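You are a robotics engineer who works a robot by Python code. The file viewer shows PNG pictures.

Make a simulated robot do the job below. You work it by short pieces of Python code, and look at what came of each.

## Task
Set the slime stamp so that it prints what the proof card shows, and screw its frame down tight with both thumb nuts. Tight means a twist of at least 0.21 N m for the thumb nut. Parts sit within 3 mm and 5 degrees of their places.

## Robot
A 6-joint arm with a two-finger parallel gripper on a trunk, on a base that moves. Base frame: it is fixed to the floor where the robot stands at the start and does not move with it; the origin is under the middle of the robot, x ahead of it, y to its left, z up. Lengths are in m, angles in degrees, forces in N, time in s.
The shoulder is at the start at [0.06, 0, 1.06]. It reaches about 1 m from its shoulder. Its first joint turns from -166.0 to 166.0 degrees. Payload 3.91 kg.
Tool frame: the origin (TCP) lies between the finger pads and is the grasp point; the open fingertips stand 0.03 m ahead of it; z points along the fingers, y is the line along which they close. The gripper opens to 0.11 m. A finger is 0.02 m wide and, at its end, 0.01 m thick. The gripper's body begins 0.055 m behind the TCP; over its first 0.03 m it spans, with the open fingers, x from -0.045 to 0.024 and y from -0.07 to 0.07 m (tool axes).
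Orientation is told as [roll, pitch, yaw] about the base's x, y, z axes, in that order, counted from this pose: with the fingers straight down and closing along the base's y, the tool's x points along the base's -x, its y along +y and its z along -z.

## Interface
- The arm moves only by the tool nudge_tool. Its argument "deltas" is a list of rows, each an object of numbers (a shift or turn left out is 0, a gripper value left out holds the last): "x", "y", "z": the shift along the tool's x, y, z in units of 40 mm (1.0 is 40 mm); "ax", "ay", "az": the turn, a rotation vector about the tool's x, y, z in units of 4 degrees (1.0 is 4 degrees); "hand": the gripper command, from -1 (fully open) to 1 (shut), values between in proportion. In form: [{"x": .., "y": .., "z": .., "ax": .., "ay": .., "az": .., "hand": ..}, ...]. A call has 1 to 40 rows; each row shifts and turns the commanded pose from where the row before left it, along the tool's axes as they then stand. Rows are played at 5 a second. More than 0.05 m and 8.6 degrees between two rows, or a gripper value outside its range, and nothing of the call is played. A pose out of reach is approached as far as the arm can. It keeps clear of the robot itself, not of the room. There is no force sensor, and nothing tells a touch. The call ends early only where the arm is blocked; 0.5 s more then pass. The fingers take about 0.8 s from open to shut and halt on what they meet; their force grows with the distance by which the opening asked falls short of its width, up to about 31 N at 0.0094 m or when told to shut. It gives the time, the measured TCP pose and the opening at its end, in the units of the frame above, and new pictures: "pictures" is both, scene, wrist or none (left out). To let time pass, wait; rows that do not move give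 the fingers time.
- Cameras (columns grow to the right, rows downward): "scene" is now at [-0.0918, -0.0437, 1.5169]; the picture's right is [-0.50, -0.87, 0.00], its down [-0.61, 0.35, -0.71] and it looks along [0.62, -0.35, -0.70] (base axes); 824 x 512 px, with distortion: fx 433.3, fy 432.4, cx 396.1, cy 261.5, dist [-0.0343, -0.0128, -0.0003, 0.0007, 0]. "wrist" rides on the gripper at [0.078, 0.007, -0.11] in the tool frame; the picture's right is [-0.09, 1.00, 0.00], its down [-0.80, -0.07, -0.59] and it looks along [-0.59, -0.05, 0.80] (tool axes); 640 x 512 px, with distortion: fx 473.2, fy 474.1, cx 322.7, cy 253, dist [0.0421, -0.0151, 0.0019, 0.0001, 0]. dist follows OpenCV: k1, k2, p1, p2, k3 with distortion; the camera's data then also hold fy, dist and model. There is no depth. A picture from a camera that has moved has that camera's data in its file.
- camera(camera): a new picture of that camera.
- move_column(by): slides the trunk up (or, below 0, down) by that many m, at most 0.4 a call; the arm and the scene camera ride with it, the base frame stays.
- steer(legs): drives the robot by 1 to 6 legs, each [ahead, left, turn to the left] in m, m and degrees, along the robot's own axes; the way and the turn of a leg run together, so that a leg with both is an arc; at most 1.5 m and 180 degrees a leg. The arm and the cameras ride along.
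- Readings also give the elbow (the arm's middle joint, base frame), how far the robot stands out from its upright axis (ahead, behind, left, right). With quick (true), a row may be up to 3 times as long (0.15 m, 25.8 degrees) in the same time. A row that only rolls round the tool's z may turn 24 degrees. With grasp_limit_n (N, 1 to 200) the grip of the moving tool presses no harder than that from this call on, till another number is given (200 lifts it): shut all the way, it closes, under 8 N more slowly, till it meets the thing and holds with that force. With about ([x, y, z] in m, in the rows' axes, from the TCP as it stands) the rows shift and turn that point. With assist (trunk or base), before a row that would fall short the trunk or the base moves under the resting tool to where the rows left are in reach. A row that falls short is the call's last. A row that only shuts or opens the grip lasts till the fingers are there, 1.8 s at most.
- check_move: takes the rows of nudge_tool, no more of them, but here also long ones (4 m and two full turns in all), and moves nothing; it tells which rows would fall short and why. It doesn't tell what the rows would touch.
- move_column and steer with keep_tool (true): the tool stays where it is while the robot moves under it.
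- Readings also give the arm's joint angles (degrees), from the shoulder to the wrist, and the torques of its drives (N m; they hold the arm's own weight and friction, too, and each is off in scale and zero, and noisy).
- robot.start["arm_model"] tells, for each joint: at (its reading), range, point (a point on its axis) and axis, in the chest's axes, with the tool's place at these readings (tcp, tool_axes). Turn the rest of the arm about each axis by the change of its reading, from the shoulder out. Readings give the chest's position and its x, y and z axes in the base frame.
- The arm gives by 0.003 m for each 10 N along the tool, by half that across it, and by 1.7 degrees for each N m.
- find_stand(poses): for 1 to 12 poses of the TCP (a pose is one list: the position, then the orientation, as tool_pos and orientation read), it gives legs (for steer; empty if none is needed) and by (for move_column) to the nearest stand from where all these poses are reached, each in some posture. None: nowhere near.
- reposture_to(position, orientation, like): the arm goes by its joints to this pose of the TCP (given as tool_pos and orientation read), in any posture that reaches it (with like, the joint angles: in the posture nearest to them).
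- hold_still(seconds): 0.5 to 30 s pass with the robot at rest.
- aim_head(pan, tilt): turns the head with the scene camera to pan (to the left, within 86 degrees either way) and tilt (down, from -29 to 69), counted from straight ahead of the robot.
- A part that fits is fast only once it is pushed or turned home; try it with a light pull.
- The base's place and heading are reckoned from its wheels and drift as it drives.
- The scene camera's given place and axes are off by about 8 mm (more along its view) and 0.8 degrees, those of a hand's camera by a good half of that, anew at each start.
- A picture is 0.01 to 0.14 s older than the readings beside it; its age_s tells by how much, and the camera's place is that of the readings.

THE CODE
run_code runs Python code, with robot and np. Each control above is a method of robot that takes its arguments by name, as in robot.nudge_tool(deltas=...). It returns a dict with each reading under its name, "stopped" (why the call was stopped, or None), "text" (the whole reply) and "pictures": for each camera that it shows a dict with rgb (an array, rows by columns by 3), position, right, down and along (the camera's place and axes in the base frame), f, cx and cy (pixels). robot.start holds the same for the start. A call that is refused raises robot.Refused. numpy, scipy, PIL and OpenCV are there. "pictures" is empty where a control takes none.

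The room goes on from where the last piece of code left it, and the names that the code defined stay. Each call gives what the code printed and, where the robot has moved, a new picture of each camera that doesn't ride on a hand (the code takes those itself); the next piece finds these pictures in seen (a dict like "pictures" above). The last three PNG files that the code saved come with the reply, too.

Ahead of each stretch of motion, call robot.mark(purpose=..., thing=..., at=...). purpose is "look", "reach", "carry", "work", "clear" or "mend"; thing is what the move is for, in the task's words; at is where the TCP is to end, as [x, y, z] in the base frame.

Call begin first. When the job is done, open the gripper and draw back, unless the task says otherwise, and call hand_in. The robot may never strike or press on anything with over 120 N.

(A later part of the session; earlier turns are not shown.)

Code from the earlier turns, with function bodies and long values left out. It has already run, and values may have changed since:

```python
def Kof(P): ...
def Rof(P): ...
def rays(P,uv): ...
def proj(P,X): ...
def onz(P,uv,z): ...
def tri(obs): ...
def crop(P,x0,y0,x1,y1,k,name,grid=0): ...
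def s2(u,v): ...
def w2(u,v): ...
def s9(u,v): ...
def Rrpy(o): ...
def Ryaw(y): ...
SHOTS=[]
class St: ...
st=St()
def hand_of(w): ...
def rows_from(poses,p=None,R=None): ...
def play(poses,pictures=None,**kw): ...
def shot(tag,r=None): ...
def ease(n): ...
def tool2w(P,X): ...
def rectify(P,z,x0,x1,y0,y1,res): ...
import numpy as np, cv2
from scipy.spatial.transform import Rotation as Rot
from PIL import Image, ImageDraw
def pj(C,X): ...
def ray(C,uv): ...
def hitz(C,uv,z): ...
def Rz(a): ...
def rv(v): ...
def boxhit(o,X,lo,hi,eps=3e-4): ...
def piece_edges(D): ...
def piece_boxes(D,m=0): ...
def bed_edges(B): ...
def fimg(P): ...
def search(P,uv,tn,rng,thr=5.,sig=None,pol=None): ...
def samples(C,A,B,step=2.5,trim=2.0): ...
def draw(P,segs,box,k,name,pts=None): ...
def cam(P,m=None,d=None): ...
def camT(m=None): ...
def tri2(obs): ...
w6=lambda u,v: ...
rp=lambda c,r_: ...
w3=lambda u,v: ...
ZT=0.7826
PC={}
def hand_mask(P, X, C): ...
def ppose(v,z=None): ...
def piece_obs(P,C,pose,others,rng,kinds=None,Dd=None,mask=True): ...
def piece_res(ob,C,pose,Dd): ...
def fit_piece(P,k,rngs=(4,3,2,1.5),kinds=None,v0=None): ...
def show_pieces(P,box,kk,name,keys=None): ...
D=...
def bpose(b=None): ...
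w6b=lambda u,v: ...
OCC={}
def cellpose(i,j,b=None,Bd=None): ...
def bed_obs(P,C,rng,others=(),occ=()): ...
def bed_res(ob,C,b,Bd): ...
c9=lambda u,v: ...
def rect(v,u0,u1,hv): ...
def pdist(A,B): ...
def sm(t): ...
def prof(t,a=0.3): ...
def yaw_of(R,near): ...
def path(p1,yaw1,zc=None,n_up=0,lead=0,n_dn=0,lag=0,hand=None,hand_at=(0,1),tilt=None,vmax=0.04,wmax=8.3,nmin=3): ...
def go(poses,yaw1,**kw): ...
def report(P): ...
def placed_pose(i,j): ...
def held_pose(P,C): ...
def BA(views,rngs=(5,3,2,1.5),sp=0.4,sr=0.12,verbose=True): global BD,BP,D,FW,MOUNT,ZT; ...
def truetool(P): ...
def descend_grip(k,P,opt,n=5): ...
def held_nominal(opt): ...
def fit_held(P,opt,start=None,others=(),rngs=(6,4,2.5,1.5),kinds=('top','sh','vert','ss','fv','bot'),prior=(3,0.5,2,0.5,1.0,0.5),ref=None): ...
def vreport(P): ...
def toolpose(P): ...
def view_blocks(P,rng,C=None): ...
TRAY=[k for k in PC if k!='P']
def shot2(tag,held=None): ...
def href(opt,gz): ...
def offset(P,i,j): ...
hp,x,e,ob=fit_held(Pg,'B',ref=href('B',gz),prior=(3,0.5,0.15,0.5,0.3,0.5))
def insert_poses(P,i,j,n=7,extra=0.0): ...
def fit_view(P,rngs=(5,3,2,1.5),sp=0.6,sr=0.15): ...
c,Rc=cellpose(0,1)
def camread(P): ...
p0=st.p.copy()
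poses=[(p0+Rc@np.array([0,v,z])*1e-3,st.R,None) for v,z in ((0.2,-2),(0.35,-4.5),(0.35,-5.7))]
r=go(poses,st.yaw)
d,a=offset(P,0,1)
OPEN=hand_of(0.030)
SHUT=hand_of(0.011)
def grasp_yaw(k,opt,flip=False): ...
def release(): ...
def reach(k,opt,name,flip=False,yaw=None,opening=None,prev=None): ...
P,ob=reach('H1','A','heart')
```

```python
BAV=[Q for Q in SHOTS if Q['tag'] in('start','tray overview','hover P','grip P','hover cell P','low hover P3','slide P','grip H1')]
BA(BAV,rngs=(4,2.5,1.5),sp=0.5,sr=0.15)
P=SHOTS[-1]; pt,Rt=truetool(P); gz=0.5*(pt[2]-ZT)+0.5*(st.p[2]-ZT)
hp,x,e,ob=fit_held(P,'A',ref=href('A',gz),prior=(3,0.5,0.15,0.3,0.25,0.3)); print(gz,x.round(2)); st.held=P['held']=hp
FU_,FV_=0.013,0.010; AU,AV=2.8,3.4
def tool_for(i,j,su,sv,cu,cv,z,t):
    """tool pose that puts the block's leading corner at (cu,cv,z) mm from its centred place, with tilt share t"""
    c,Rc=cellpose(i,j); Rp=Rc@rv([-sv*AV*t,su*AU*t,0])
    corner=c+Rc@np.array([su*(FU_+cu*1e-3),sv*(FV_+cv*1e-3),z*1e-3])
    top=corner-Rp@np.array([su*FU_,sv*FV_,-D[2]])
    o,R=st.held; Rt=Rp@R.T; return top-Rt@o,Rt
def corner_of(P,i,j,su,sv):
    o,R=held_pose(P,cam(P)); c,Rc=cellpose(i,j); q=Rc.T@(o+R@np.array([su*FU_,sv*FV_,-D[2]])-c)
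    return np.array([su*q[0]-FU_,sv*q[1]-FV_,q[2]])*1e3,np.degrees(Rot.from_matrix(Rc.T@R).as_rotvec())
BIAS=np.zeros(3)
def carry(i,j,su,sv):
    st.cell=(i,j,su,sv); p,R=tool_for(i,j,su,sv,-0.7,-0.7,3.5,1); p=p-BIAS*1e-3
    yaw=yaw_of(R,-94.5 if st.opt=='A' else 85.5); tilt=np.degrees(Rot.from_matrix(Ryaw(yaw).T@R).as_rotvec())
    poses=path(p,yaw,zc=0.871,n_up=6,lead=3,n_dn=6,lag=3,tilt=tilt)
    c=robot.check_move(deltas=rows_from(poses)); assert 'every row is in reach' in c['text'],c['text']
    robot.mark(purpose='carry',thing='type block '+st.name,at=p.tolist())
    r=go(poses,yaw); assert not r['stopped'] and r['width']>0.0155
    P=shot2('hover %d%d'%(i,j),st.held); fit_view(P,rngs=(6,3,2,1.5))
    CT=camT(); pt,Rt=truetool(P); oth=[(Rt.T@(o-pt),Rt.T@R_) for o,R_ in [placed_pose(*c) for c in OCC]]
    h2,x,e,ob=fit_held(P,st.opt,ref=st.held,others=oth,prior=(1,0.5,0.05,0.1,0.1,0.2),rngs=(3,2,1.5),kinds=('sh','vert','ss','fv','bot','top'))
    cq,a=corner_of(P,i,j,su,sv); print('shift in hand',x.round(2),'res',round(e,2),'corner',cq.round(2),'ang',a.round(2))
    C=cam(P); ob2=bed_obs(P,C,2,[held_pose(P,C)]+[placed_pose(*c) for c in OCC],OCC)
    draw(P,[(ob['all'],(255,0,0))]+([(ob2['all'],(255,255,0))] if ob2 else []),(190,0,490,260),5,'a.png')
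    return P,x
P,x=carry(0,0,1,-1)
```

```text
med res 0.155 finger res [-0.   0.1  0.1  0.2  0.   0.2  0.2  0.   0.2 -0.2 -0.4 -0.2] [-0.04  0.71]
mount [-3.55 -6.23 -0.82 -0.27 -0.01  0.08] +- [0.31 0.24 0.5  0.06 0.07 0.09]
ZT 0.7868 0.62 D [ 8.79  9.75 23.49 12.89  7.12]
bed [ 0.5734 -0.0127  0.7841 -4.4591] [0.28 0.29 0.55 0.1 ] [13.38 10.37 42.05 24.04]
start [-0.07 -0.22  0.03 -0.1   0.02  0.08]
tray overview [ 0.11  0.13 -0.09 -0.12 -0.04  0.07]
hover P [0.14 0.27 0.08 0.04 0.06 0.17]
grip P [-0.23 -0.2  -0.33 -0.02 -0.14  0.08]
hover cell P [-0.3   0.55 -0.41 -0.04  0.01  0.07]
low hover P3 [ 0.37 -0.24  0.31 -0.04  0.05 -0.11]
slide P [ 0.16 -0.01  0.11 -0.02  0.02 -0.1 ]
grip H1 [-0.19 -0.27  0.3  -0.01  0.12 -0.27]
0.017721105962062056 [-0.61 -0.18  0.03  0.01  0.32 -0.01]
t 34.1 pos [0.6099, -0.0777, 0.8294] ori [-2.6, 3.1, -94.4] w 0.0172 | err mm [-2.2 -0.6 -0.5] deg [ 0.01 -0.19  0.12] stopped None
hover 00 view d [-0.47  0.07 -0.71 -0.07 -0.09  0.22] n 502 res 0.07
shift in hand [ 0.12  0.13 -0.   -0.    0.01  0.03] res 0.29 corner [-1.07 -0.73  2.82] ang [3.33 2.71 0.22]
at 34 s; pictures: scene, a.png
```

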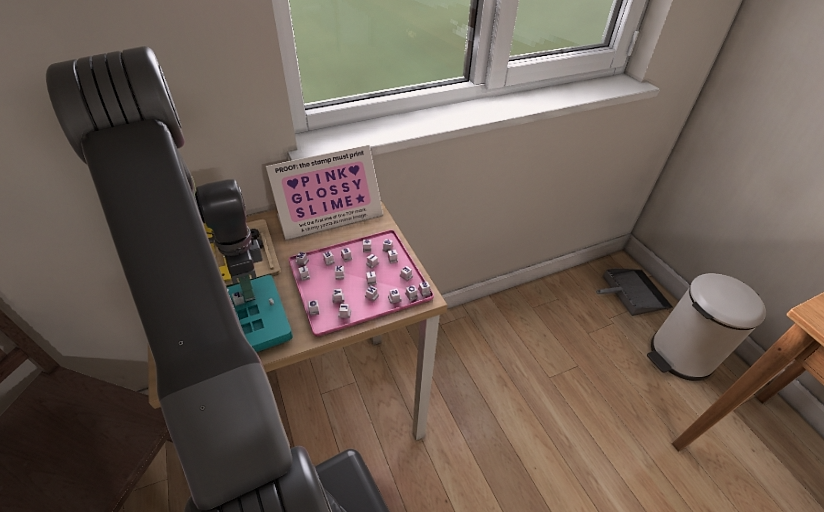

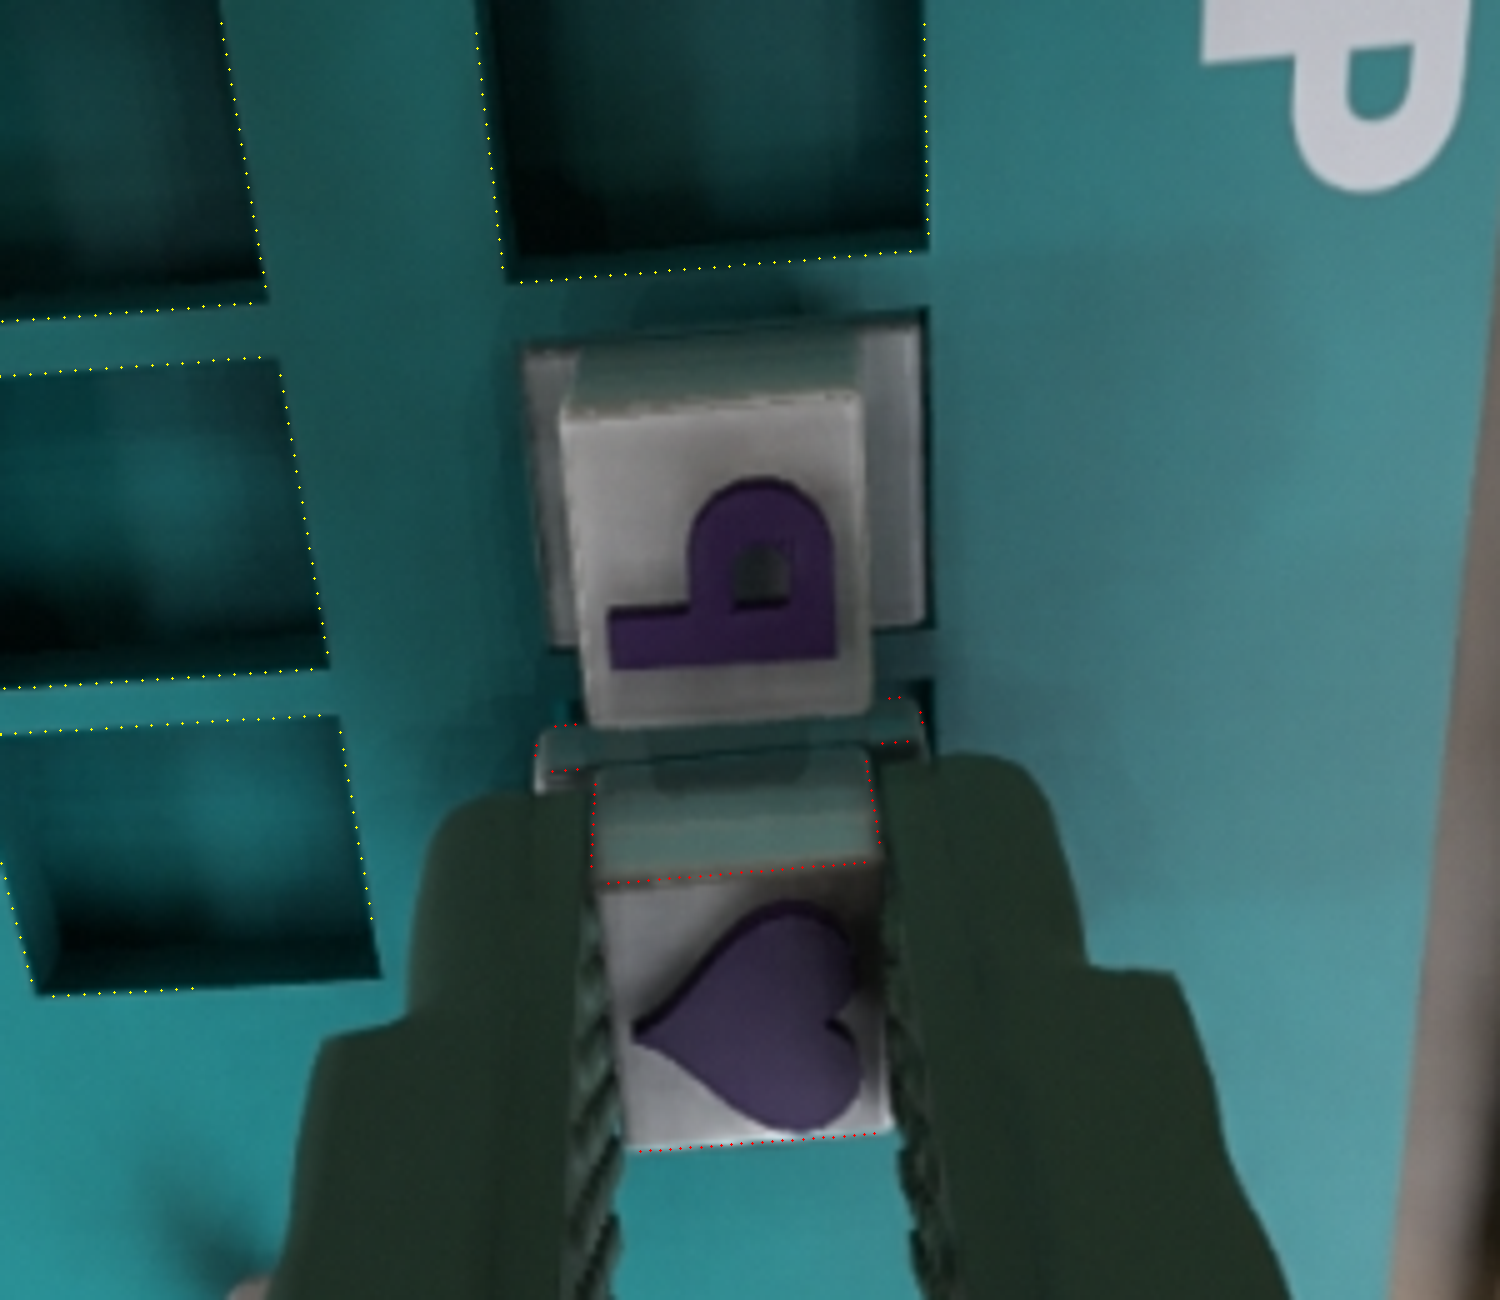

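```python
INS=[(-0.7,-0.7,1.0,1),(-0.7,-0.7,-1.2,1),(-0.3,-0.3,-2.0,1),(0.4,0.4,-2.6,1),(0.9,0.9,-3.3,1),(0.8,0.8,-4.4,0.85),(0.3,0.3,-6.0,0.5),(0,0,-7.6,0.15),(0,0,-8.3,0)]
HERR=[]
def insert(P,gain=0.7):
    i,j,su,sv=st.cell; o,R=st.held; fl=o+R@[0,0,-D[2]]
    pt,Rt=truetool(P); err=(pt+Rt@fl)-(st.p+st.R@fl); eyaw=np.degrees(Rot.from_matrix(Rt@st.R.T).as_rotvec())[2]
    HERR.append(err*1e3); assert np.linalg.norm(err)<0.003,err
    poses=[]
    for cu,cv,z,t in INS:
        p,R_=tool_for(i,j,su,sv,cu,cv,z,t); poses.append((p-gain*err*[1,1,0.4],Rz(-0.5*eyaw)@R_,None))
    robot.mark(purpose='carry',thing='type block '+st.name,at=poses[-1][0].tolist())
    r=go(poses,yaw_of(poses[-1][1],st.yaw))
    Q=shot2('seat %d%d'%(i,j),st.held); Q['occ'][(i,j)]=st.k
    ze=0.5*((Q['mp']-Q['cp'])[2]*1e3+camread(Q)[2])
    if ze>3.5: Q['cp']=Q['cp']+[0,0,ze*1e-3-0.001]
    fit_view(Q,sp=1.2,sr=0.3,rngs=(7,4,2,1.5))
    d,a=offset(Q,i,j); print('hover err',(err*1e3).round(2),'seat offset',(d*1e3).round(2),'ang',a.round(2),'z err read',round(ze,1),'tq',r['joint torques'])
    draw(Q,[],(240,80,440,240),7,'b.png')
    return Q,(d[2]<-0.0066 and ze<3.5)
Q,ok=insert(SHOTS[-1]); print(ok)
```

```text
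t 36.2 pos [0.6102, -0.075, 0.8194] ori [0.1, -0.4, -94.6] w 0.0172 | err mm [-1.   0.2  2.2] deg [-0.08 -0.08 -0.02] stopped None
seat 00 view d [-0.09  0.08  0.99 -0.12 -0.03  0.16] n 547 res 0.07
hover err [-0.41  0.01 -0.71] seat offset [ 0.22  0.   -7.1 ] ang [-0.12 -0.04  0.05] z err read 2.3 tq [-0.22, -18.92, -0.3, -7.1, -0.73, -0.06, -0.05]
True
at 36 s; pictures: scene, b.png
```

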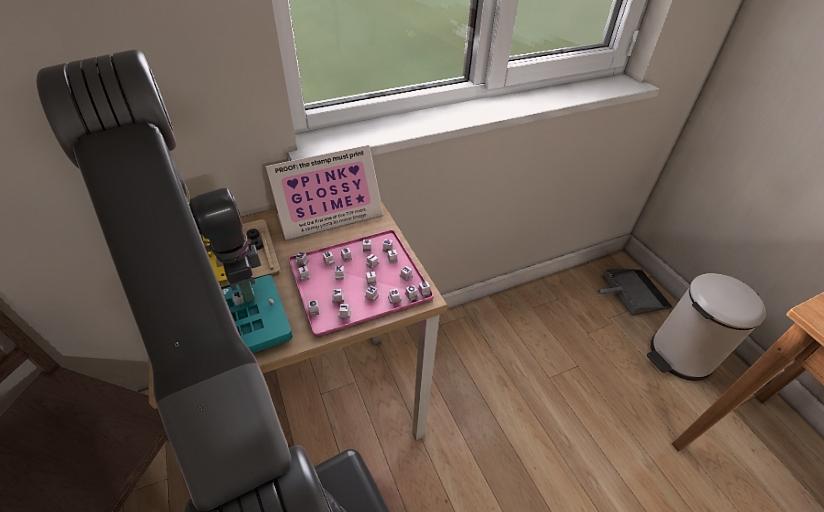

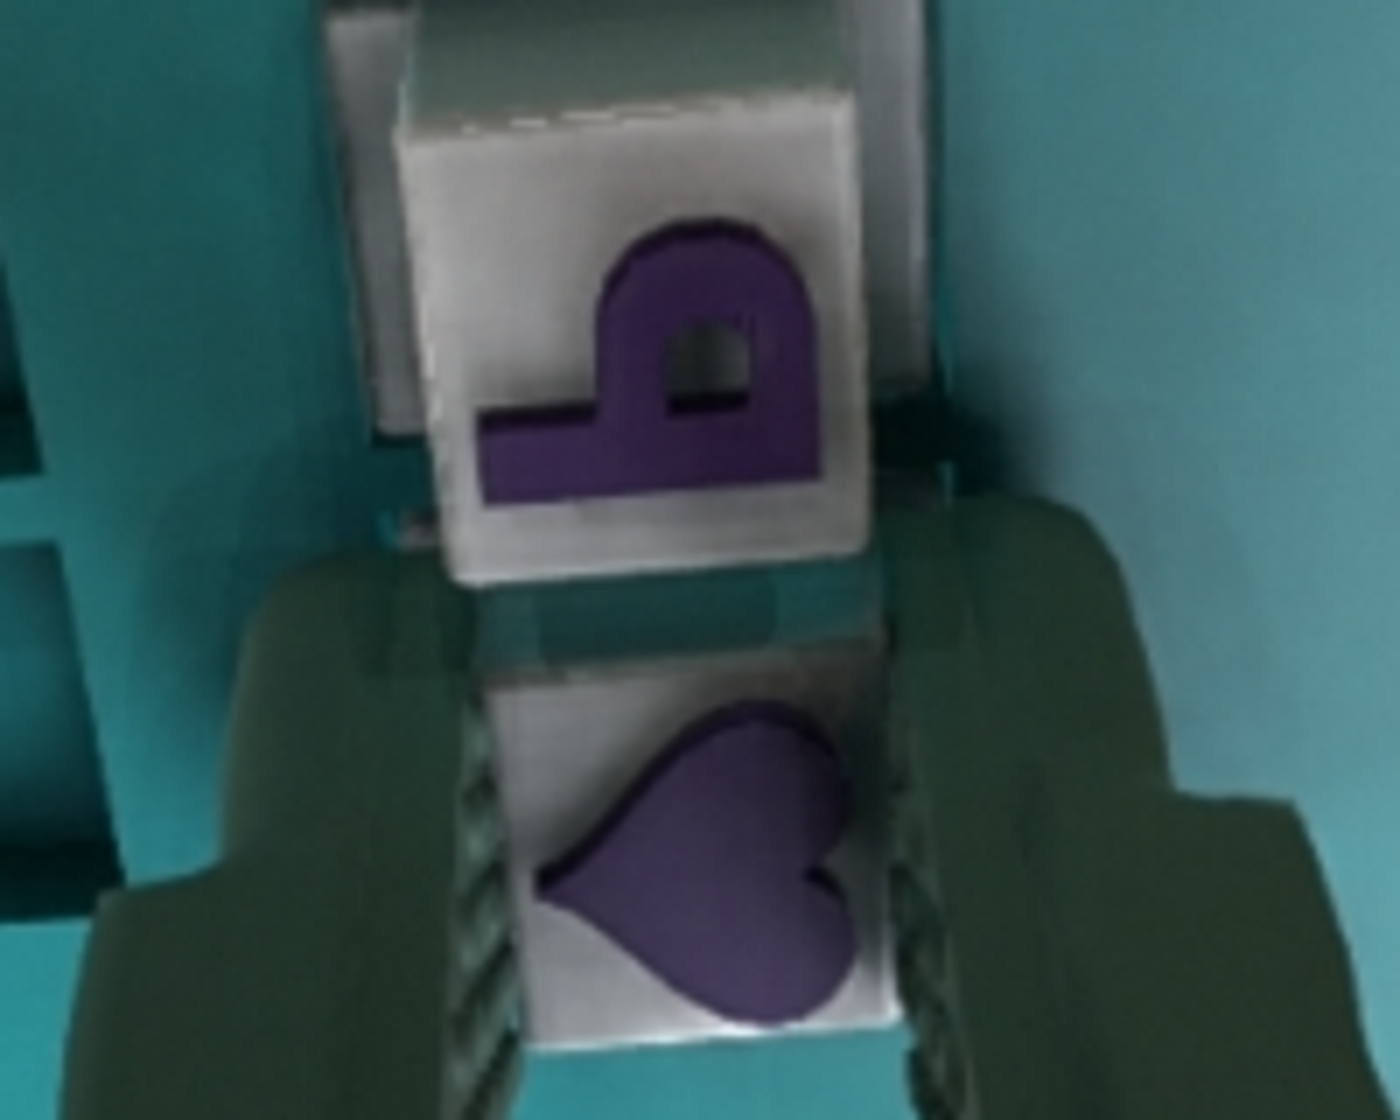

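```python
def cycle(k,name,i,j,opt='A',su=1,sv=1,flip=False,yaw=None,opening=None):
    ci,cj=st.cell[:2]; OCC[(ci,cj)]=st.k
    robot.mark(purpose='clear',thing='type block '+st.name,at=st.p.tolist()); release()
    Pg,ob=reach(k,opt,name,flip=flip,yaw=yaw,opening=opening)
    im1=draw(Pg,[(ob['all'],(0,255,0))],(270,110,410,240),4,None)
    o,R=st.held; assert abs(o[0])<0.0025 and abs(o[1])<0.0008
    Ph,x=carry(i,j,su,sv)
    assert abs(x[0])<0.7 and abs(x[1])<0.5,x
    Q,ok=insert(Ph)
    sheet=Image.new('RGB',(1680,520)); sheet.paste(im1,(0,0)); sheet.paste(draw(Ph,[],(270,110,410,240),4,None),(560,0)); sheet.paste(draw(Q,[],(270,110,410,240),4,None),(1120,0))
    import os
    for f in('a.png','b.png'): os.remove(f)
    sheet.save('c.png'); print('SEATED' if ok else 'NOT SEATED'); return ok
ok=cycle('I2','I',0,2)
```

```text
t 37.0 pos [0.6109, -0.0744, 0.8188] ori [0.1, -0.2, -94.4] w 0.0303 | err mm [-0.3  0.8  1.6] deg [ 0.12 -0.1   0.17] stopped None
t 41.6 pos [0.537, -0.339, 0.8046] ori [-0.3, -0.2, -105.6] w 0.017 | err mm [-0.4  0.2 -0. ] deg [-0.11  0.34 -0.11] stopped None
grip I2 view d [-0.16 -0.41 -0.4  -0.1   0.15  0.03] n 531 res 0.34
held I2 gz 17.6 [ 0.32 -0.05 -0.06 -0.07 -0.03  0.16] res 0.36
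t 45.7 pos [0.6141, -0.0265, 0.8306] ori [-2.9, -3.3, -94.1] w 0.017 | err mm [-1.8  0.1  0.9] deg [0.06 0.02 0.11] stopped None
hover 02 view d [-1.04  0.95  0.76  0.08  0.06  0.21] n 725 res 0.07
shift in hand [-0.    0.05 -0.01 -0.01  0.02  0.06] res 0.27 corner [-1.89  0.26  4.26] ang [-3.33  2.86  0.21]
t 47.8 pos [0.6137, -0.0287, 0.8203] ori [-0.3, 0.2, -94.3] w 0.017 | err mm [-1.5  0.3  3.7] deg [0.19 0.22 0.1 ] stopped None
seat 02 view d [-0.44  0.53  1.18 -0.03  0.1   0.18] n 756 res 0.07
hover err [-1.07  1.    0.76] seat offset [ 0.25 -0.18 -7.34] ang [-0.04  0.09  0.08] z err read 3.0 tq [0.04, -18.79, -0.23, -7.61, -1.1, -0.24, -0.02]
SEATED
at 48 s; pictures: scene, c.png
```

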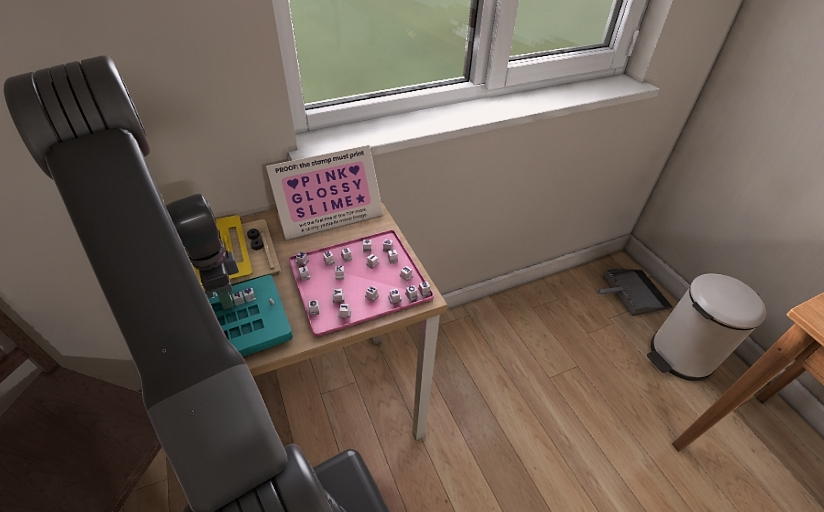

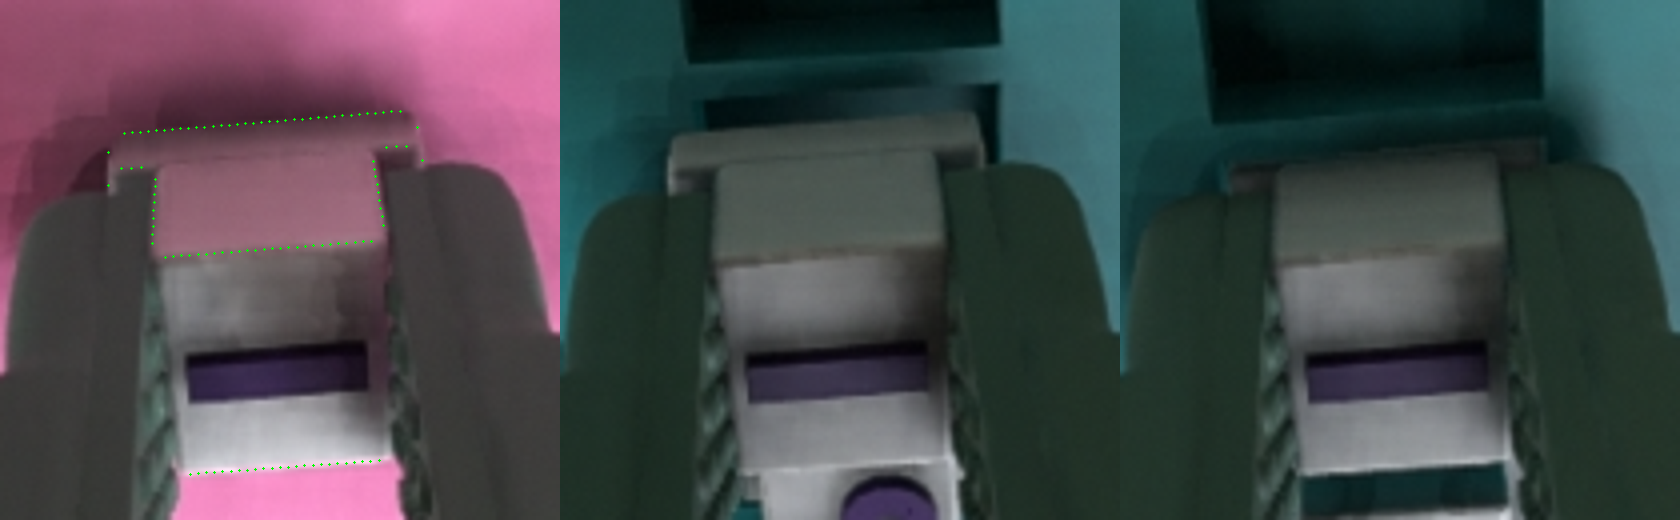

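```python
def insert(P,gain=0.7):
    i,j,su,sv=st.cell; o,R=st.held; fl=o+R@[0,0,-D[2]]
    pt,Rt=truetool(P); err=(pt+Rt@fl)-(st.p+st.R@fl); eyaw=np.degrees(Rot.from_matrix(Rt@st.R.T).as_rotvec())[2]
    HERR.append(err*1e3); assert np.linalg.norm(err)<0.003,err
    poses=[]
    for cu,cv,z,t in INS:
        p,R_=tool_for(i,j,su,sv,cu,cv,z,t); poses.append((p-gain*err*[1,1,0.4],Rz(-0.5*eyaw)@R_,None))
    robot.mark(purpose='carry',thing='type block '+st.name,at=poses[-1][0].tolist())
    r=go(poses,yaw_of(poses[-1][1],st.yaw))
    Q=shot2('seat %d%d'%(i,j),st.held); Q['occ'][(i,j)]=st.k; Q['d'][2]=1.0
    ze=0.5*((Q['mp']-Q['cp'])[2]*1e3+camread(Q)[2])-1.2
    if ze>3.5: Q['cp']=Q['cp']+[0,0,ze*1e-3-0.001]
    fit_view(Q,sp=1.2,sr=0.3,rngs=(7,4,2,1.5))
    d,a=offset(Q,i,j); print('hover err',(err*1e3).round(2),'seat offset',(d*1e3).round(2),'ang',a.round(2),'z err read',round(ze,1),'tq',r['joint torques'])
    draw(Q,[],(240,80,440,240),7,'b.png')
    return Q,(d[2]<-0.0065 and ze<3.5)
ok=cycle('N','N',0,3)
```

```text
t 48.6 pos [0.6128, -0.0301, 0.8179] ori [-0.3, 0.1, -94.4] w 0.03 | err mm [-2.4 -1.1  1.3] deg [ 0.09  0.23 -0.  ] stopped None
t 53.2 pos [0.4939, -0.3196, 0.8063] ori [-0.1, 0.2, -62.4] w 0.0171 | err mm [-1.8 -0.8  1.7] deg [ 0.13  0.18 -0.11] stopped None
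grip N view d [-0.83 -0.37  0.67 -0.04  0.3  -0.2 ] n 331 res 0.24
held N gz 18.14 [-0.17 -0.05  0.03  0.05  0.06 -0.12] res 0.23
t 58.0 pos [0.6168, -0.0017, 0.831] ori [-2.7, -3.3, -94.3] w 0.0171 | err mm [-1.   0.4  0.7] deg [ 0.16 -0.06  0.19] stopped None
hover 03 view d [-0.59  0.02 -0.38  0.   -0.05  0.34] n 733 res 0.07
shift in hand [-0.01  0.01 -0.   -0.01  0.01  0.05] res 0.17 corner [-1.29 -0.66  3.13] ang [-3.4   2.74  0.33]
t 60.2 pos [0.6152, -0.0046, 0.8206] ori [0.0, 0.3, -94.9] w 0.0171 | err mm [-1.5 -0.8  3.1] deg [ 0.36  0.02 -0.16] stopped None
seat 03 view d [-0.41 -0.01  1.32  0.01 -0.08  0.1 ] n 763 res 0.08
hover err [-0.54  0.01 -0.39] seat offset [ 0.02 -0.01 -6.87] ang [ 0.02 -0.08 -0.07] z err read 1.3 tq [2.44, -18.81, -0.4, -7.02, -1.77, -0.16, 0.04]
SEATED
at 60 s; pictures: scene, c.png
```

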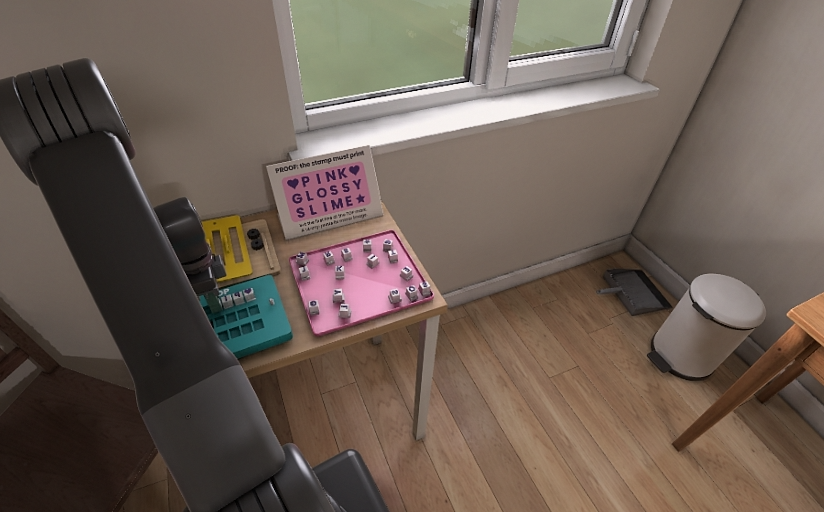

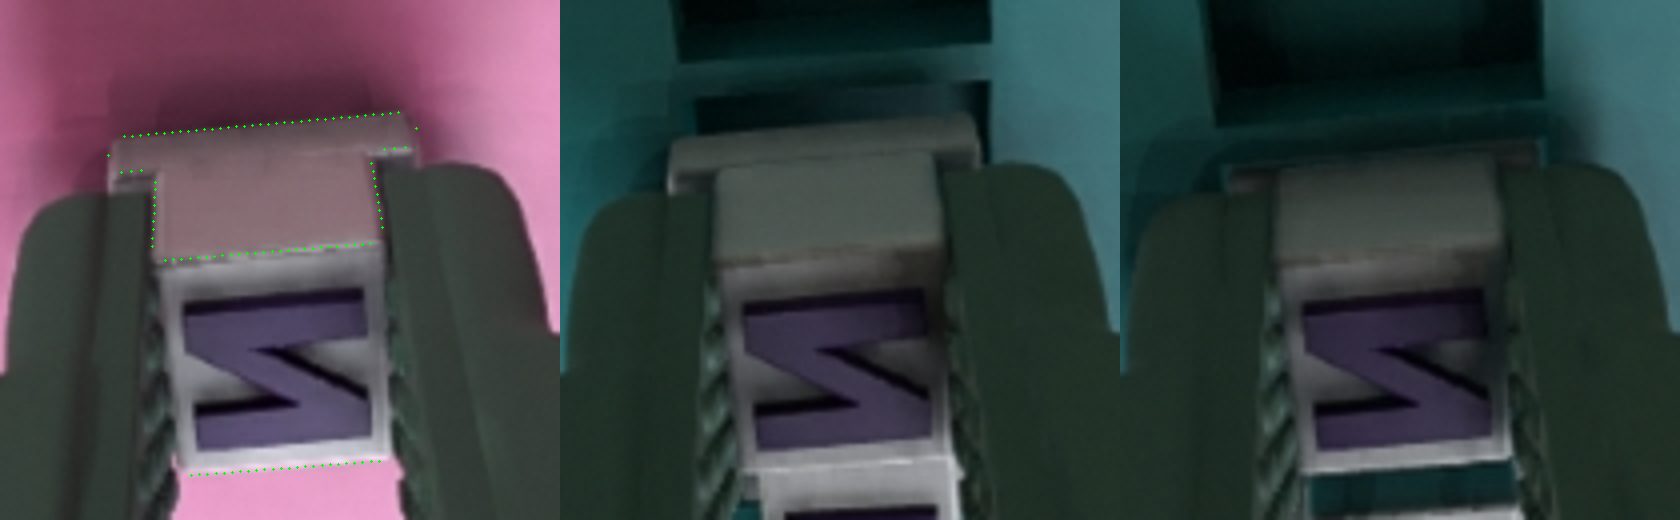

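```python
def path(p1,yaw1,zc=None,n_up=0,lead=0,n_dn=0,lag=0,hand=None,hand_at=(0,1),tilt=None,vmax=0.04,wmax=8.3,nmin=3):
    p0=st.p.copy(); y0=yaw_of(st.R,st.yaw); p1=np.array(p1,float)
    t0=Rot.from_matrix(Ryaw(y0).T@st.R).as_rotvec(); t1=np.zeros(3) if tilt is None else np.radians(tilt)
    dist=np.linalg.norm((p1-p0)[:2] if zc else p1-p0)
    a=0.3 if abs(yaw1-y0)<125 else 0.2
    n2=int(np.ceil(max(dist/vmax,abs(yaw1-y0)/wmax,nmin*(1-a))/(1-a))); N=lead+n2+lag; out=[]
    for i in range(1,N+1):
        s=float(prof((i-lead)/n2,a)); p=p0+(p1-p0)*s
        if zc: p[2]=p0[2]+(zc-p0[2])*(sm(i/n_up) if n_up else 1)+(p1[2]-zc)*(sm((i-(N-n_dn))/n_dn) if n_dn else 1)
        R=Ryaw(y0+(yaw1-y0)*s)@Rot.from_rotvec(t0+(t1-t0)*s).as_matrix()
        h=None
        if hand is not None and i>=hand_at[0]*N: h=hand
        out.append((p,R,h))
    return out
def rebundle(verbose=True):
    V=[Q for Q in SHOTS if Q['tag'] in('start','tray overview','hover P','hover cell P','low hover P3','slide P') or Q['tag'].startswith('grip') or (Q['tag'].startswith('hover ') and Q['tag'][6].isdigit())]
    BA(V,rngs=(3,1.5),sp=0.5,sr=0.15,verbose=verbose)
rebundle()
ok=cycle('K','K',0,4,opt='B')
```

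```text
med res 0.136 finger res [ 0.2  0.   0.3  0.2  0.3  0.2  0.4  0.   0.5 -0.3 -0.2 -0.2] [-0.04  0.68]
mount [-3.57 -6.34 -0.74 -0.28 -0.02  0.07] +- [0.23 0.19 0.41 0.05 0.06 0.08]
ZT 0.7868 0.49 D [ 8.79  9.77 23.41 12.89  7.02]
bed [ 0.5738 -0.0128  0.7841 -4.5652] [0.2  0.19 0.41 0.09] [13.37 10.37 42.05 24.02]
low hover P3 [ 0.6  -0.36  0.36 -0.08  0.07 -0.21]
slide P [ 0.39 -0.13  0.15 -0.06  0.04 -0.2 ]
grip H1 [-0.13 -0.25  0.41 -0.02  0.09 -0.3 ]
hover 00 [-0.14 -0.06 -0.59 -0.06 -0.1   0.1 ]
grip I2 [ 0.02 -0.3  -0.35 -0.06  0.04  0.07]
hover 02 [-0.6   0.75  0.79  0.11  0.09  0.08]
grip N [-0.48 -0.28  0.39 -0.06  0.18 -0.15]
hover 03 [-0.12 -0.18 -0.3   0.03 -0.06  0.22]
t 60.9 pos [0.6154, -0.0056, 0.8181] ori [-0.1, -0.1, -94.8] w 0.0301 | err mm [-1.3 -1.8  0.6] deg [-0.03  0.15 -0.06] stopped None
t 65.9 pos [0.5881, -0.284, 0.806] ori [-0.1, -0.1, -117.5] w 0.017 | err mm [-2.3 -0.8  1.4] deg [-0.04  0.13  0.18] stopped None
grip K view d [-0.57 -0.49  0.82  0.03  0.21  0.12] n 756 res 0.29
held K gz 18.21 [ 1.74 -0.08 -0.02 -0.06  0.11  0.18] res 0.38
t 74.4 pos [0.62, 0.0229, 0.8331] ori [2.8, 3.2, 85.8] w 0.017 | err mm [-0.1 -0.3  2.9] deg [0.09 0.04 0.1 ] stopped None
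hover 04 view d [ 0.33 -0.92  0.46  0.04 -0.03  0.12] n 528 res 0.08
shift in hand [-0.04 -0.01 -0.   -0.    0.02 -0.01] res 0.32 corner [-0.3  -1.54  3.97] ang [-3.36  2.77  0.12]
t 76.6 pos [0.6182, 0.0199, 0.8204] ori [0.0, -0.2, 85.6] w 0.017 | err mm [-0.2 -2.2  3.1] deg [0.1  0.06 0.04] stopped None
seat 04 view d [ 0.05 -0.98  1.04 -0.07 -0.01 -0.1 ] n 515 res 0.08
hover err [ 0.35 -0.9   0.46] seat offset [-0.16 -0.42 -7.39] ang [-0.07 -0.01 -0.16] z err read 1.2 tq [-0.13, -19.21, -0.17, -6.35, -0.77, -0.06, -0.01]
SEATED
at 77 s; pictures: scene, c.png
```

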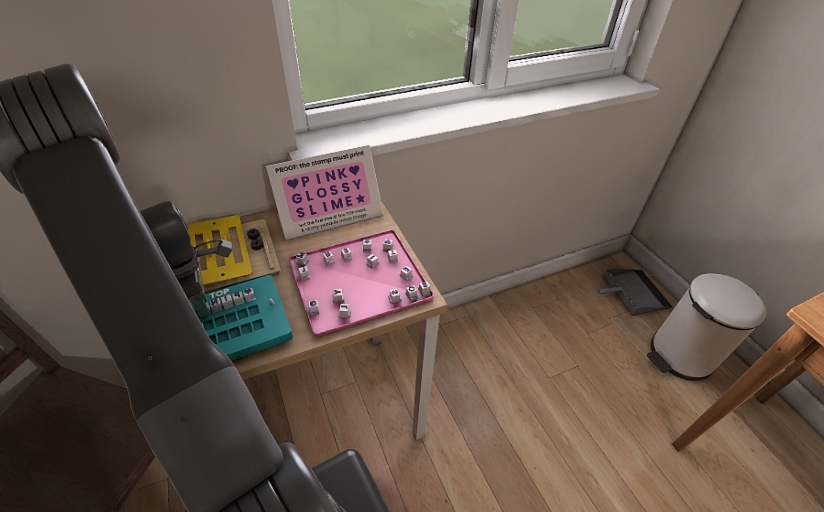

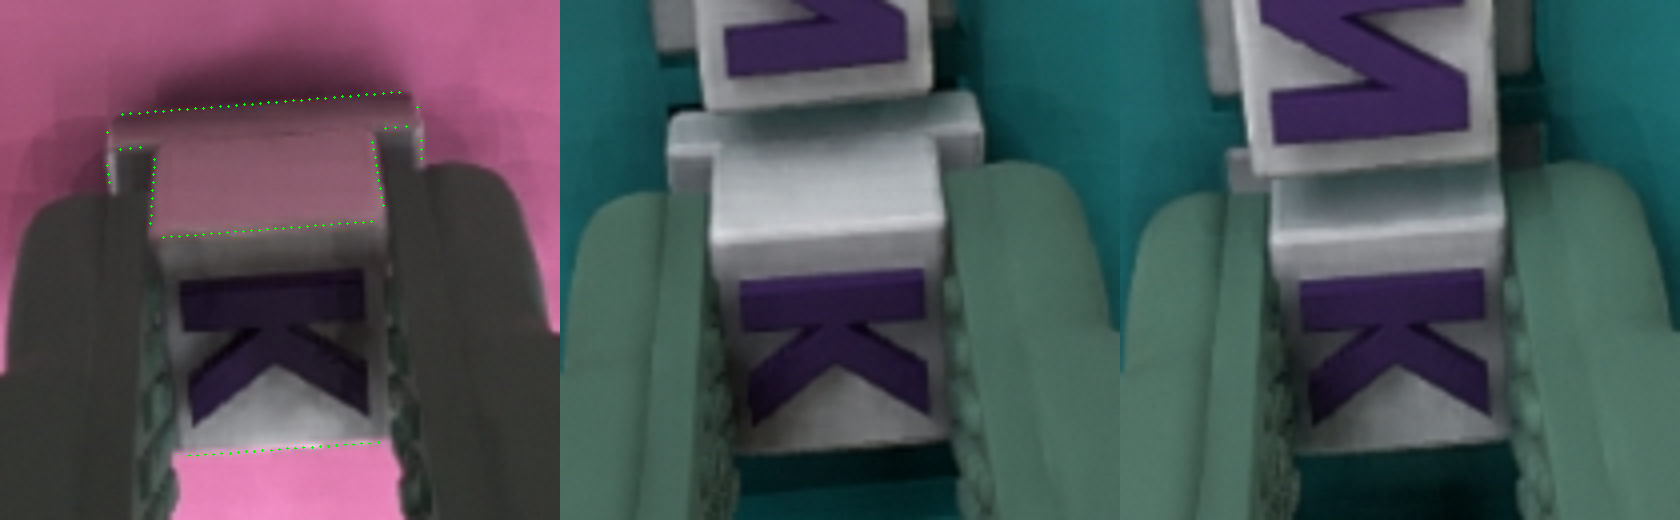

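```python
old={k:PC[k].copy() for k in PC}
rebundle(False)
cnt={k:[] for k in TRAY}
for Q in SHOTS:
    if Q['tag'].startswith('grip') or Q['tag'] in('tray overview','hover P'):
        for k,ob in view_blocks(Q,1.5):
            if k in cnt: cnt[k].append((Q['tag'][-3:],len(ob['idx']),round(float(np.median(abs(piece_res(ob,cam(Q),ppose(PC[k]),D)))),2)))
for k in TRAY: print(k,PC[k].round(4),((PC[k]-old[k])*[1e3,1e3,1]).round(2),cnt[k])
Q=[q for q in SHOTS if q['tag']=='grip K'][0]; show_pieces(Q,(0,0,640,340),3,'a.png',keys=TRAY)
```

```text
M [ 0.6767 -0.2211 39.5256] [ 0.26  0.1  -0.11] [('iew', 48, 0.19), (' H1', 18, 0.14)]
L1 [ 0.6296 -0.2085 -7.6426] [ 0.22  0.12 -0.09] [('iew', 52, 0.19), ('p P', 28, 0.2), (' H1', 22, 0.18)]
R [  0.6476  -0.2785 179.7935] [ 0.24  0.06 -0.19] [('iew', 49, 0.38), ('r P', 64, 0.31), (' H1', 63, 0.25), ('p K', 243, 0.24)]
S1 [ 0.6376 -0.3219 -2.4547] [0.22 0.03 1.06] [('iew', 49, 0.38), (' I2', 47, 0.58), ('p K', 169, 0.26)]
star [  0.6413  -0.3809 150.5184] [ 0.2  -0.08 -0.3 ] [('iew', 44, 0.25), (' I2', 41, 0.15), ('p K', 40, 0.13)]
H2 [  0.6162  -0.4262 133.9124] [ 0.24 -0.14 -0.19] [('iew', 43, 0.23), (' I2', 60, 0.23)]
I1 [  0.5858  -0.3674 -72.7555] [ 0.15 -0.08 -0.02] [('iew', 51, 0.21), ('r P', 94, 0.39), ('p P', 52, 0.39), (' I2', 112, 0.29)]
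T [  0.5767  -0.4181 165.6095] [ 0.16 -0.13 -0.08] [('iew', 52, 0.34), ('r P', 40, 0.2)]
G [  0.5219  -0.1905 -18.4959] [ 0.11  0.08 -0.  ] [('iew', 77, 0.25)]
Y [ 0.5261 -0.2499 67.1567] [0.11 0.05 0.04] [('iew', 64, 0.21), ('r P', 143, 0.21), ('p P', 222, 0.24), (' H1', 60, 0.35), ('p N', 127, 0.21), ('p K', 190, 0.24)]
E [ 0.511  -0.4176 16.336 ] [ 0.1  -0.13  0.03] [('iew', 62, 0.14)]
L2 [ 0.4795 -0.2446 57.3905] [ 0.12  0.14 -0.57] [('iew', 76, 0.19), ('p K', 112, 0.24)]
S2 [ 0.4638 -0.3601 78.1347] [ 0.03 -0.14 -0.15] [('iew', 85, 0.39), (' I2', 71, 0.25), ('p N', 74, 0.28)]
O [ 0.4539 -0.3979 -2.0292] [ 0.03 -0.12  0.09] [('iew', 82, 0.33), ('p N', 37, 0.2)]
S3 [ 0.4501 -0.4298 -7.2866] [ 0.04 -0.15  0.02] [('iew', 77, 0.2)]
at 77 s; pictures: a.png
```

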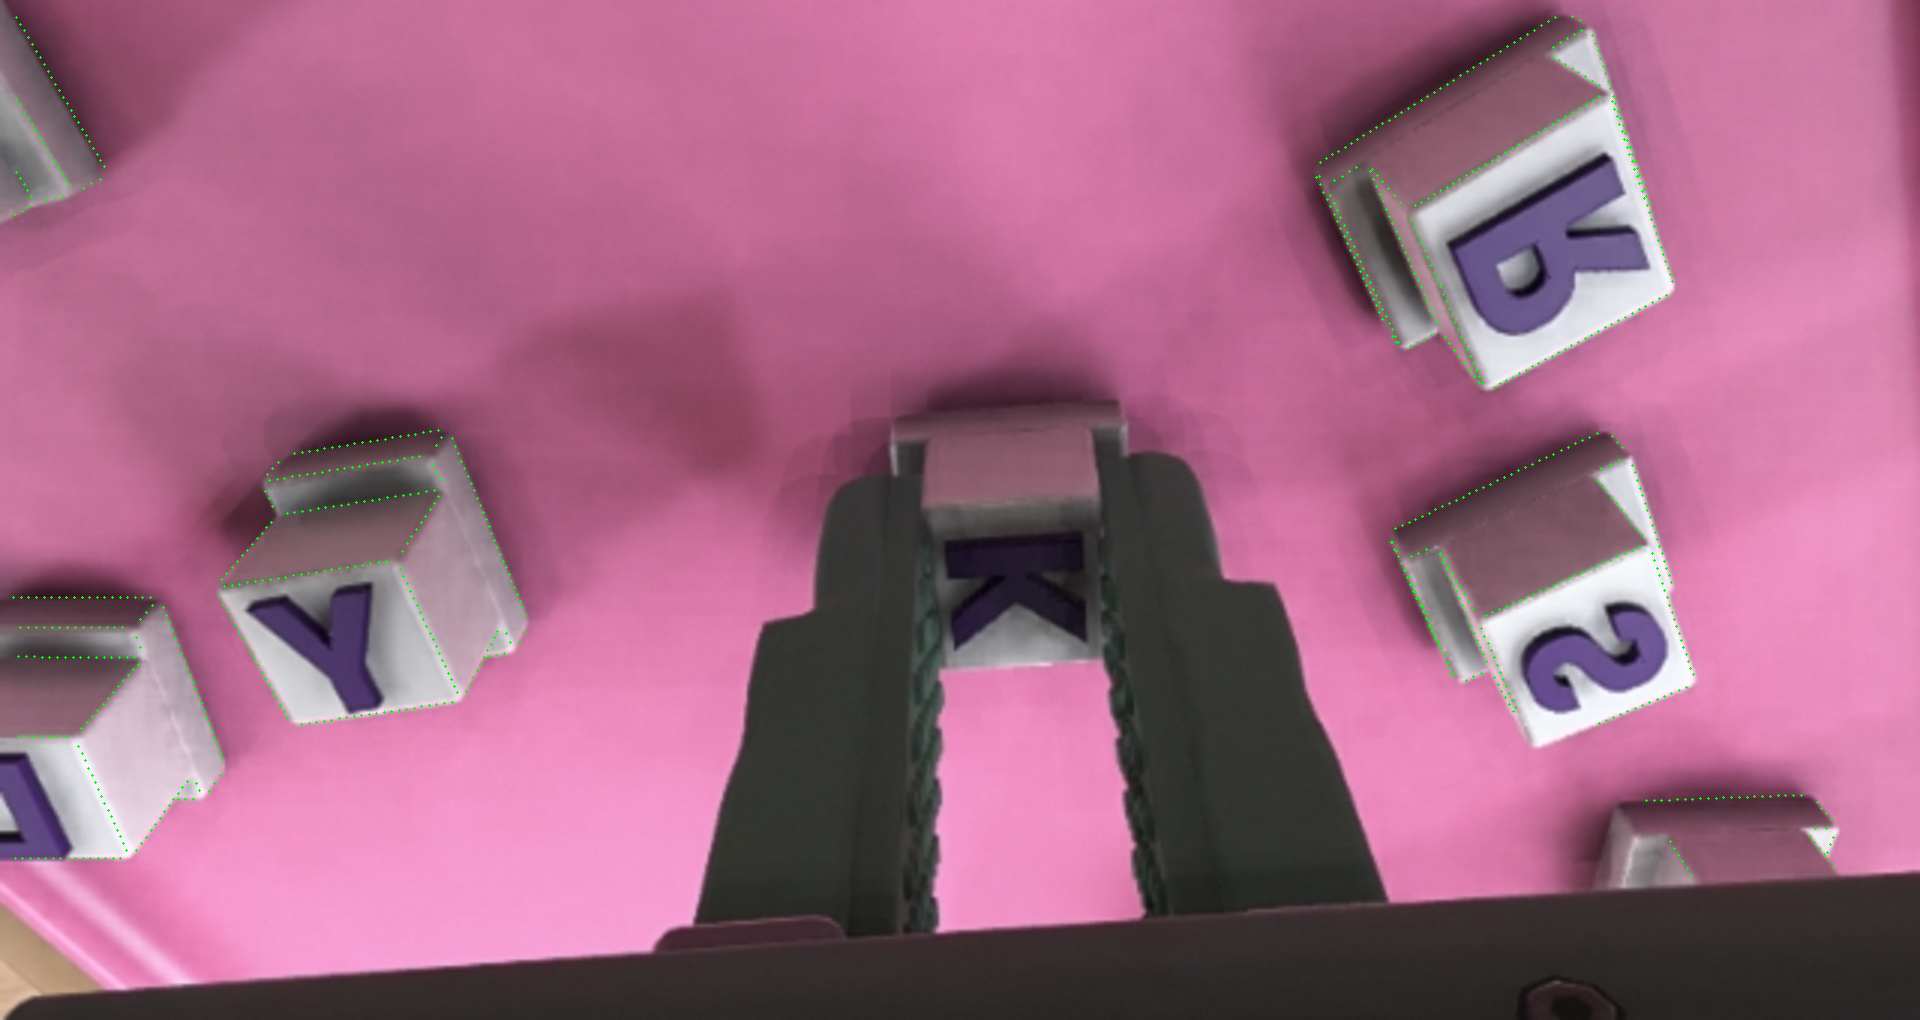

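```python
ok=cycle('H2','heart',0,5,opt='A',opening=hand_of(0.0265))
```

```text
t 77.5 pos [0.6172, 0.0215, 0.8186] ori [0.0, -0.1, 85.6] w 0.0299 | err mm [-1.2 -0.6  1.3] deg [-0.    0.06  0.04] stopped None
t 83.7 pos [0.6139, -0.4264, 0.8049] ori [0.1, 0.1, 44.0] w 0.0174 | err mm [-2.3 -0.2  0.6] deg [0.   0.14 0.09] stopped None
grip H2 view d [-1.15 -1.16 -0.31 -0.12  0.02  0.08] n 388 res 0.38
held H2 gz 17.64 [-0.94  0.08  0.    0.03  0.09 -0.02] res 0.71
t 90.2 pos [0.6217, 0.0448, 0.8308] ori [-3.0, -3.5, -94.3] w 0.0174 | err mm [-0.2 -1.7  1.1] deg [0.01 0.23 0.17] stopped None
hover 05 view d [-0.14 -0.61  0.17 -0.02  0.09  0.15] n 298 res 0.09
shift in hand [-1.31 -0.21 -0.01 -0.    0.01  0.  ] res 0.28 corner [-0.87 -1.31  3.65] ang [-3.43  2.89  0.16]
Traceback (most recent call last):
  File "code31", line 2, in <module>
    ok=cycle('H2','heart',0,5,opt='A',opening=hand_of(0.0265))
  File "code27", line 9, in cycle
    assert abs(x[0])<0.7 and abs(x[1])<0.5,x
           ^^^^^^^^^^^^^^^^^^^^^^^^^^^^^^^
AssertionError: [-1.30879237e+00 -2.05141838e-01 -6.55957743e-03 -1.01812519e-03
  6.85857140e-03  2.89405719e-03]
at 90 s; pictures: scene, a.png
```

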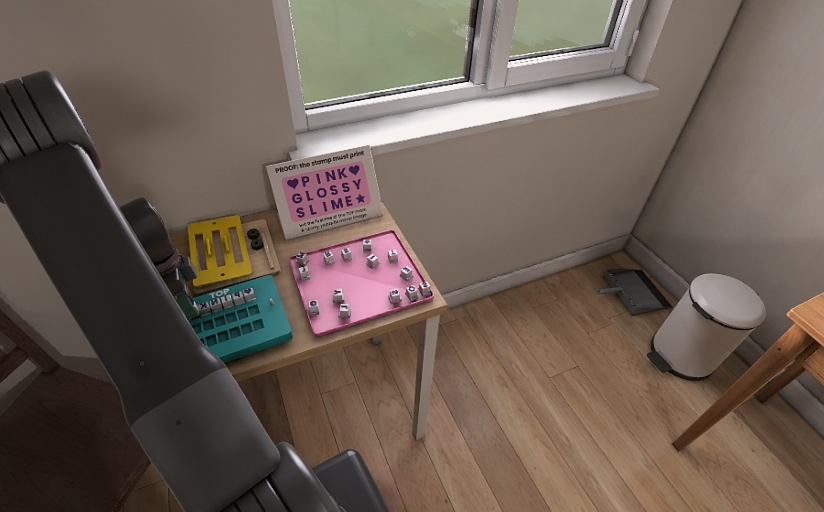

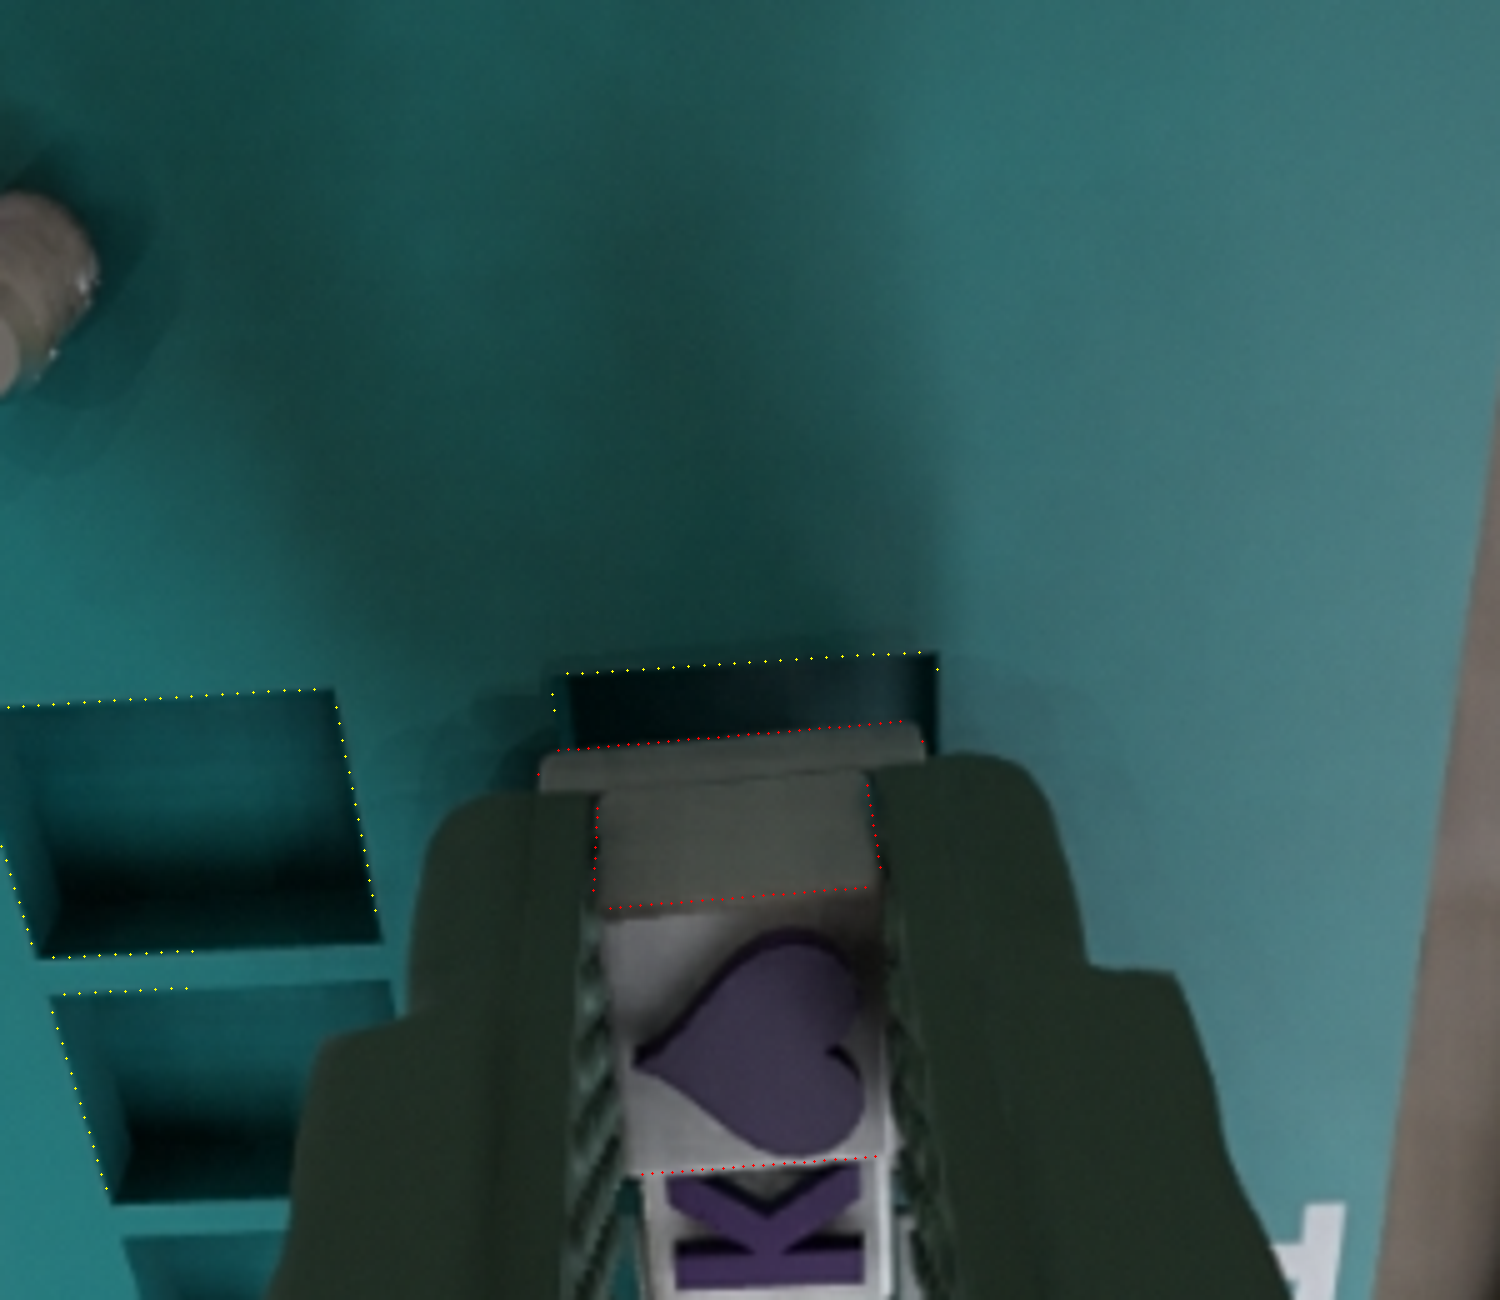

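```python
def fit_held_multi(P,opt,gz):
    best=None
    for x0 in (-3,-2,-1,0,1,2,3):
        try: hp,x,e,ob=fit_held(P,opt,start=np.array([x0,0,0,0,0,0.]),ref=href(opt,gz),prior=(4,0.5,0.15,0.3,0.25,0.3),rngs=(2.5,2,1.5))
        except Exception as ex: continue
        res=piece_res(ob,camT(),hp,D); sc=np.exp(-0.5*(res/0.6)**2).sum()
        if best is None or sc>best[0]: best=(sc,hp,x,e,ob)
    return best[1:]
Pg=[q for q in SHOTS if q['tag']=='grip H2'][0]; Ph=SHOTS[-1]
hp,x,e,ob=fit_held_multi(Pg,'A',0.01764); print(x.round(2),e)
h2,x2,e2,ob2=fit_held_multi(Ph,'A',0.01764); print(x2.round(2),e2)
sheet=Image.new('RGB',(1680,780)); sheet.paste(draw(Pg,[(ob['all'],(0,255,0))],(270,110,410,240),6,None),(0,0)); sheet.paste(draw(Ph,[(ob2['all'],(0,255,0))],(270,110,410,240),6,None),(840,0)); sheet.save('c.png')
```

```text
[-2.22 -0.07  0.02  0.09 -0.05 -0.14] 0.24505901958791929
[-2.2  -0.13 -0.04 -0.    0.03 -0.01] 0.22179792726366013
at 90 s; pictures: c.png
```

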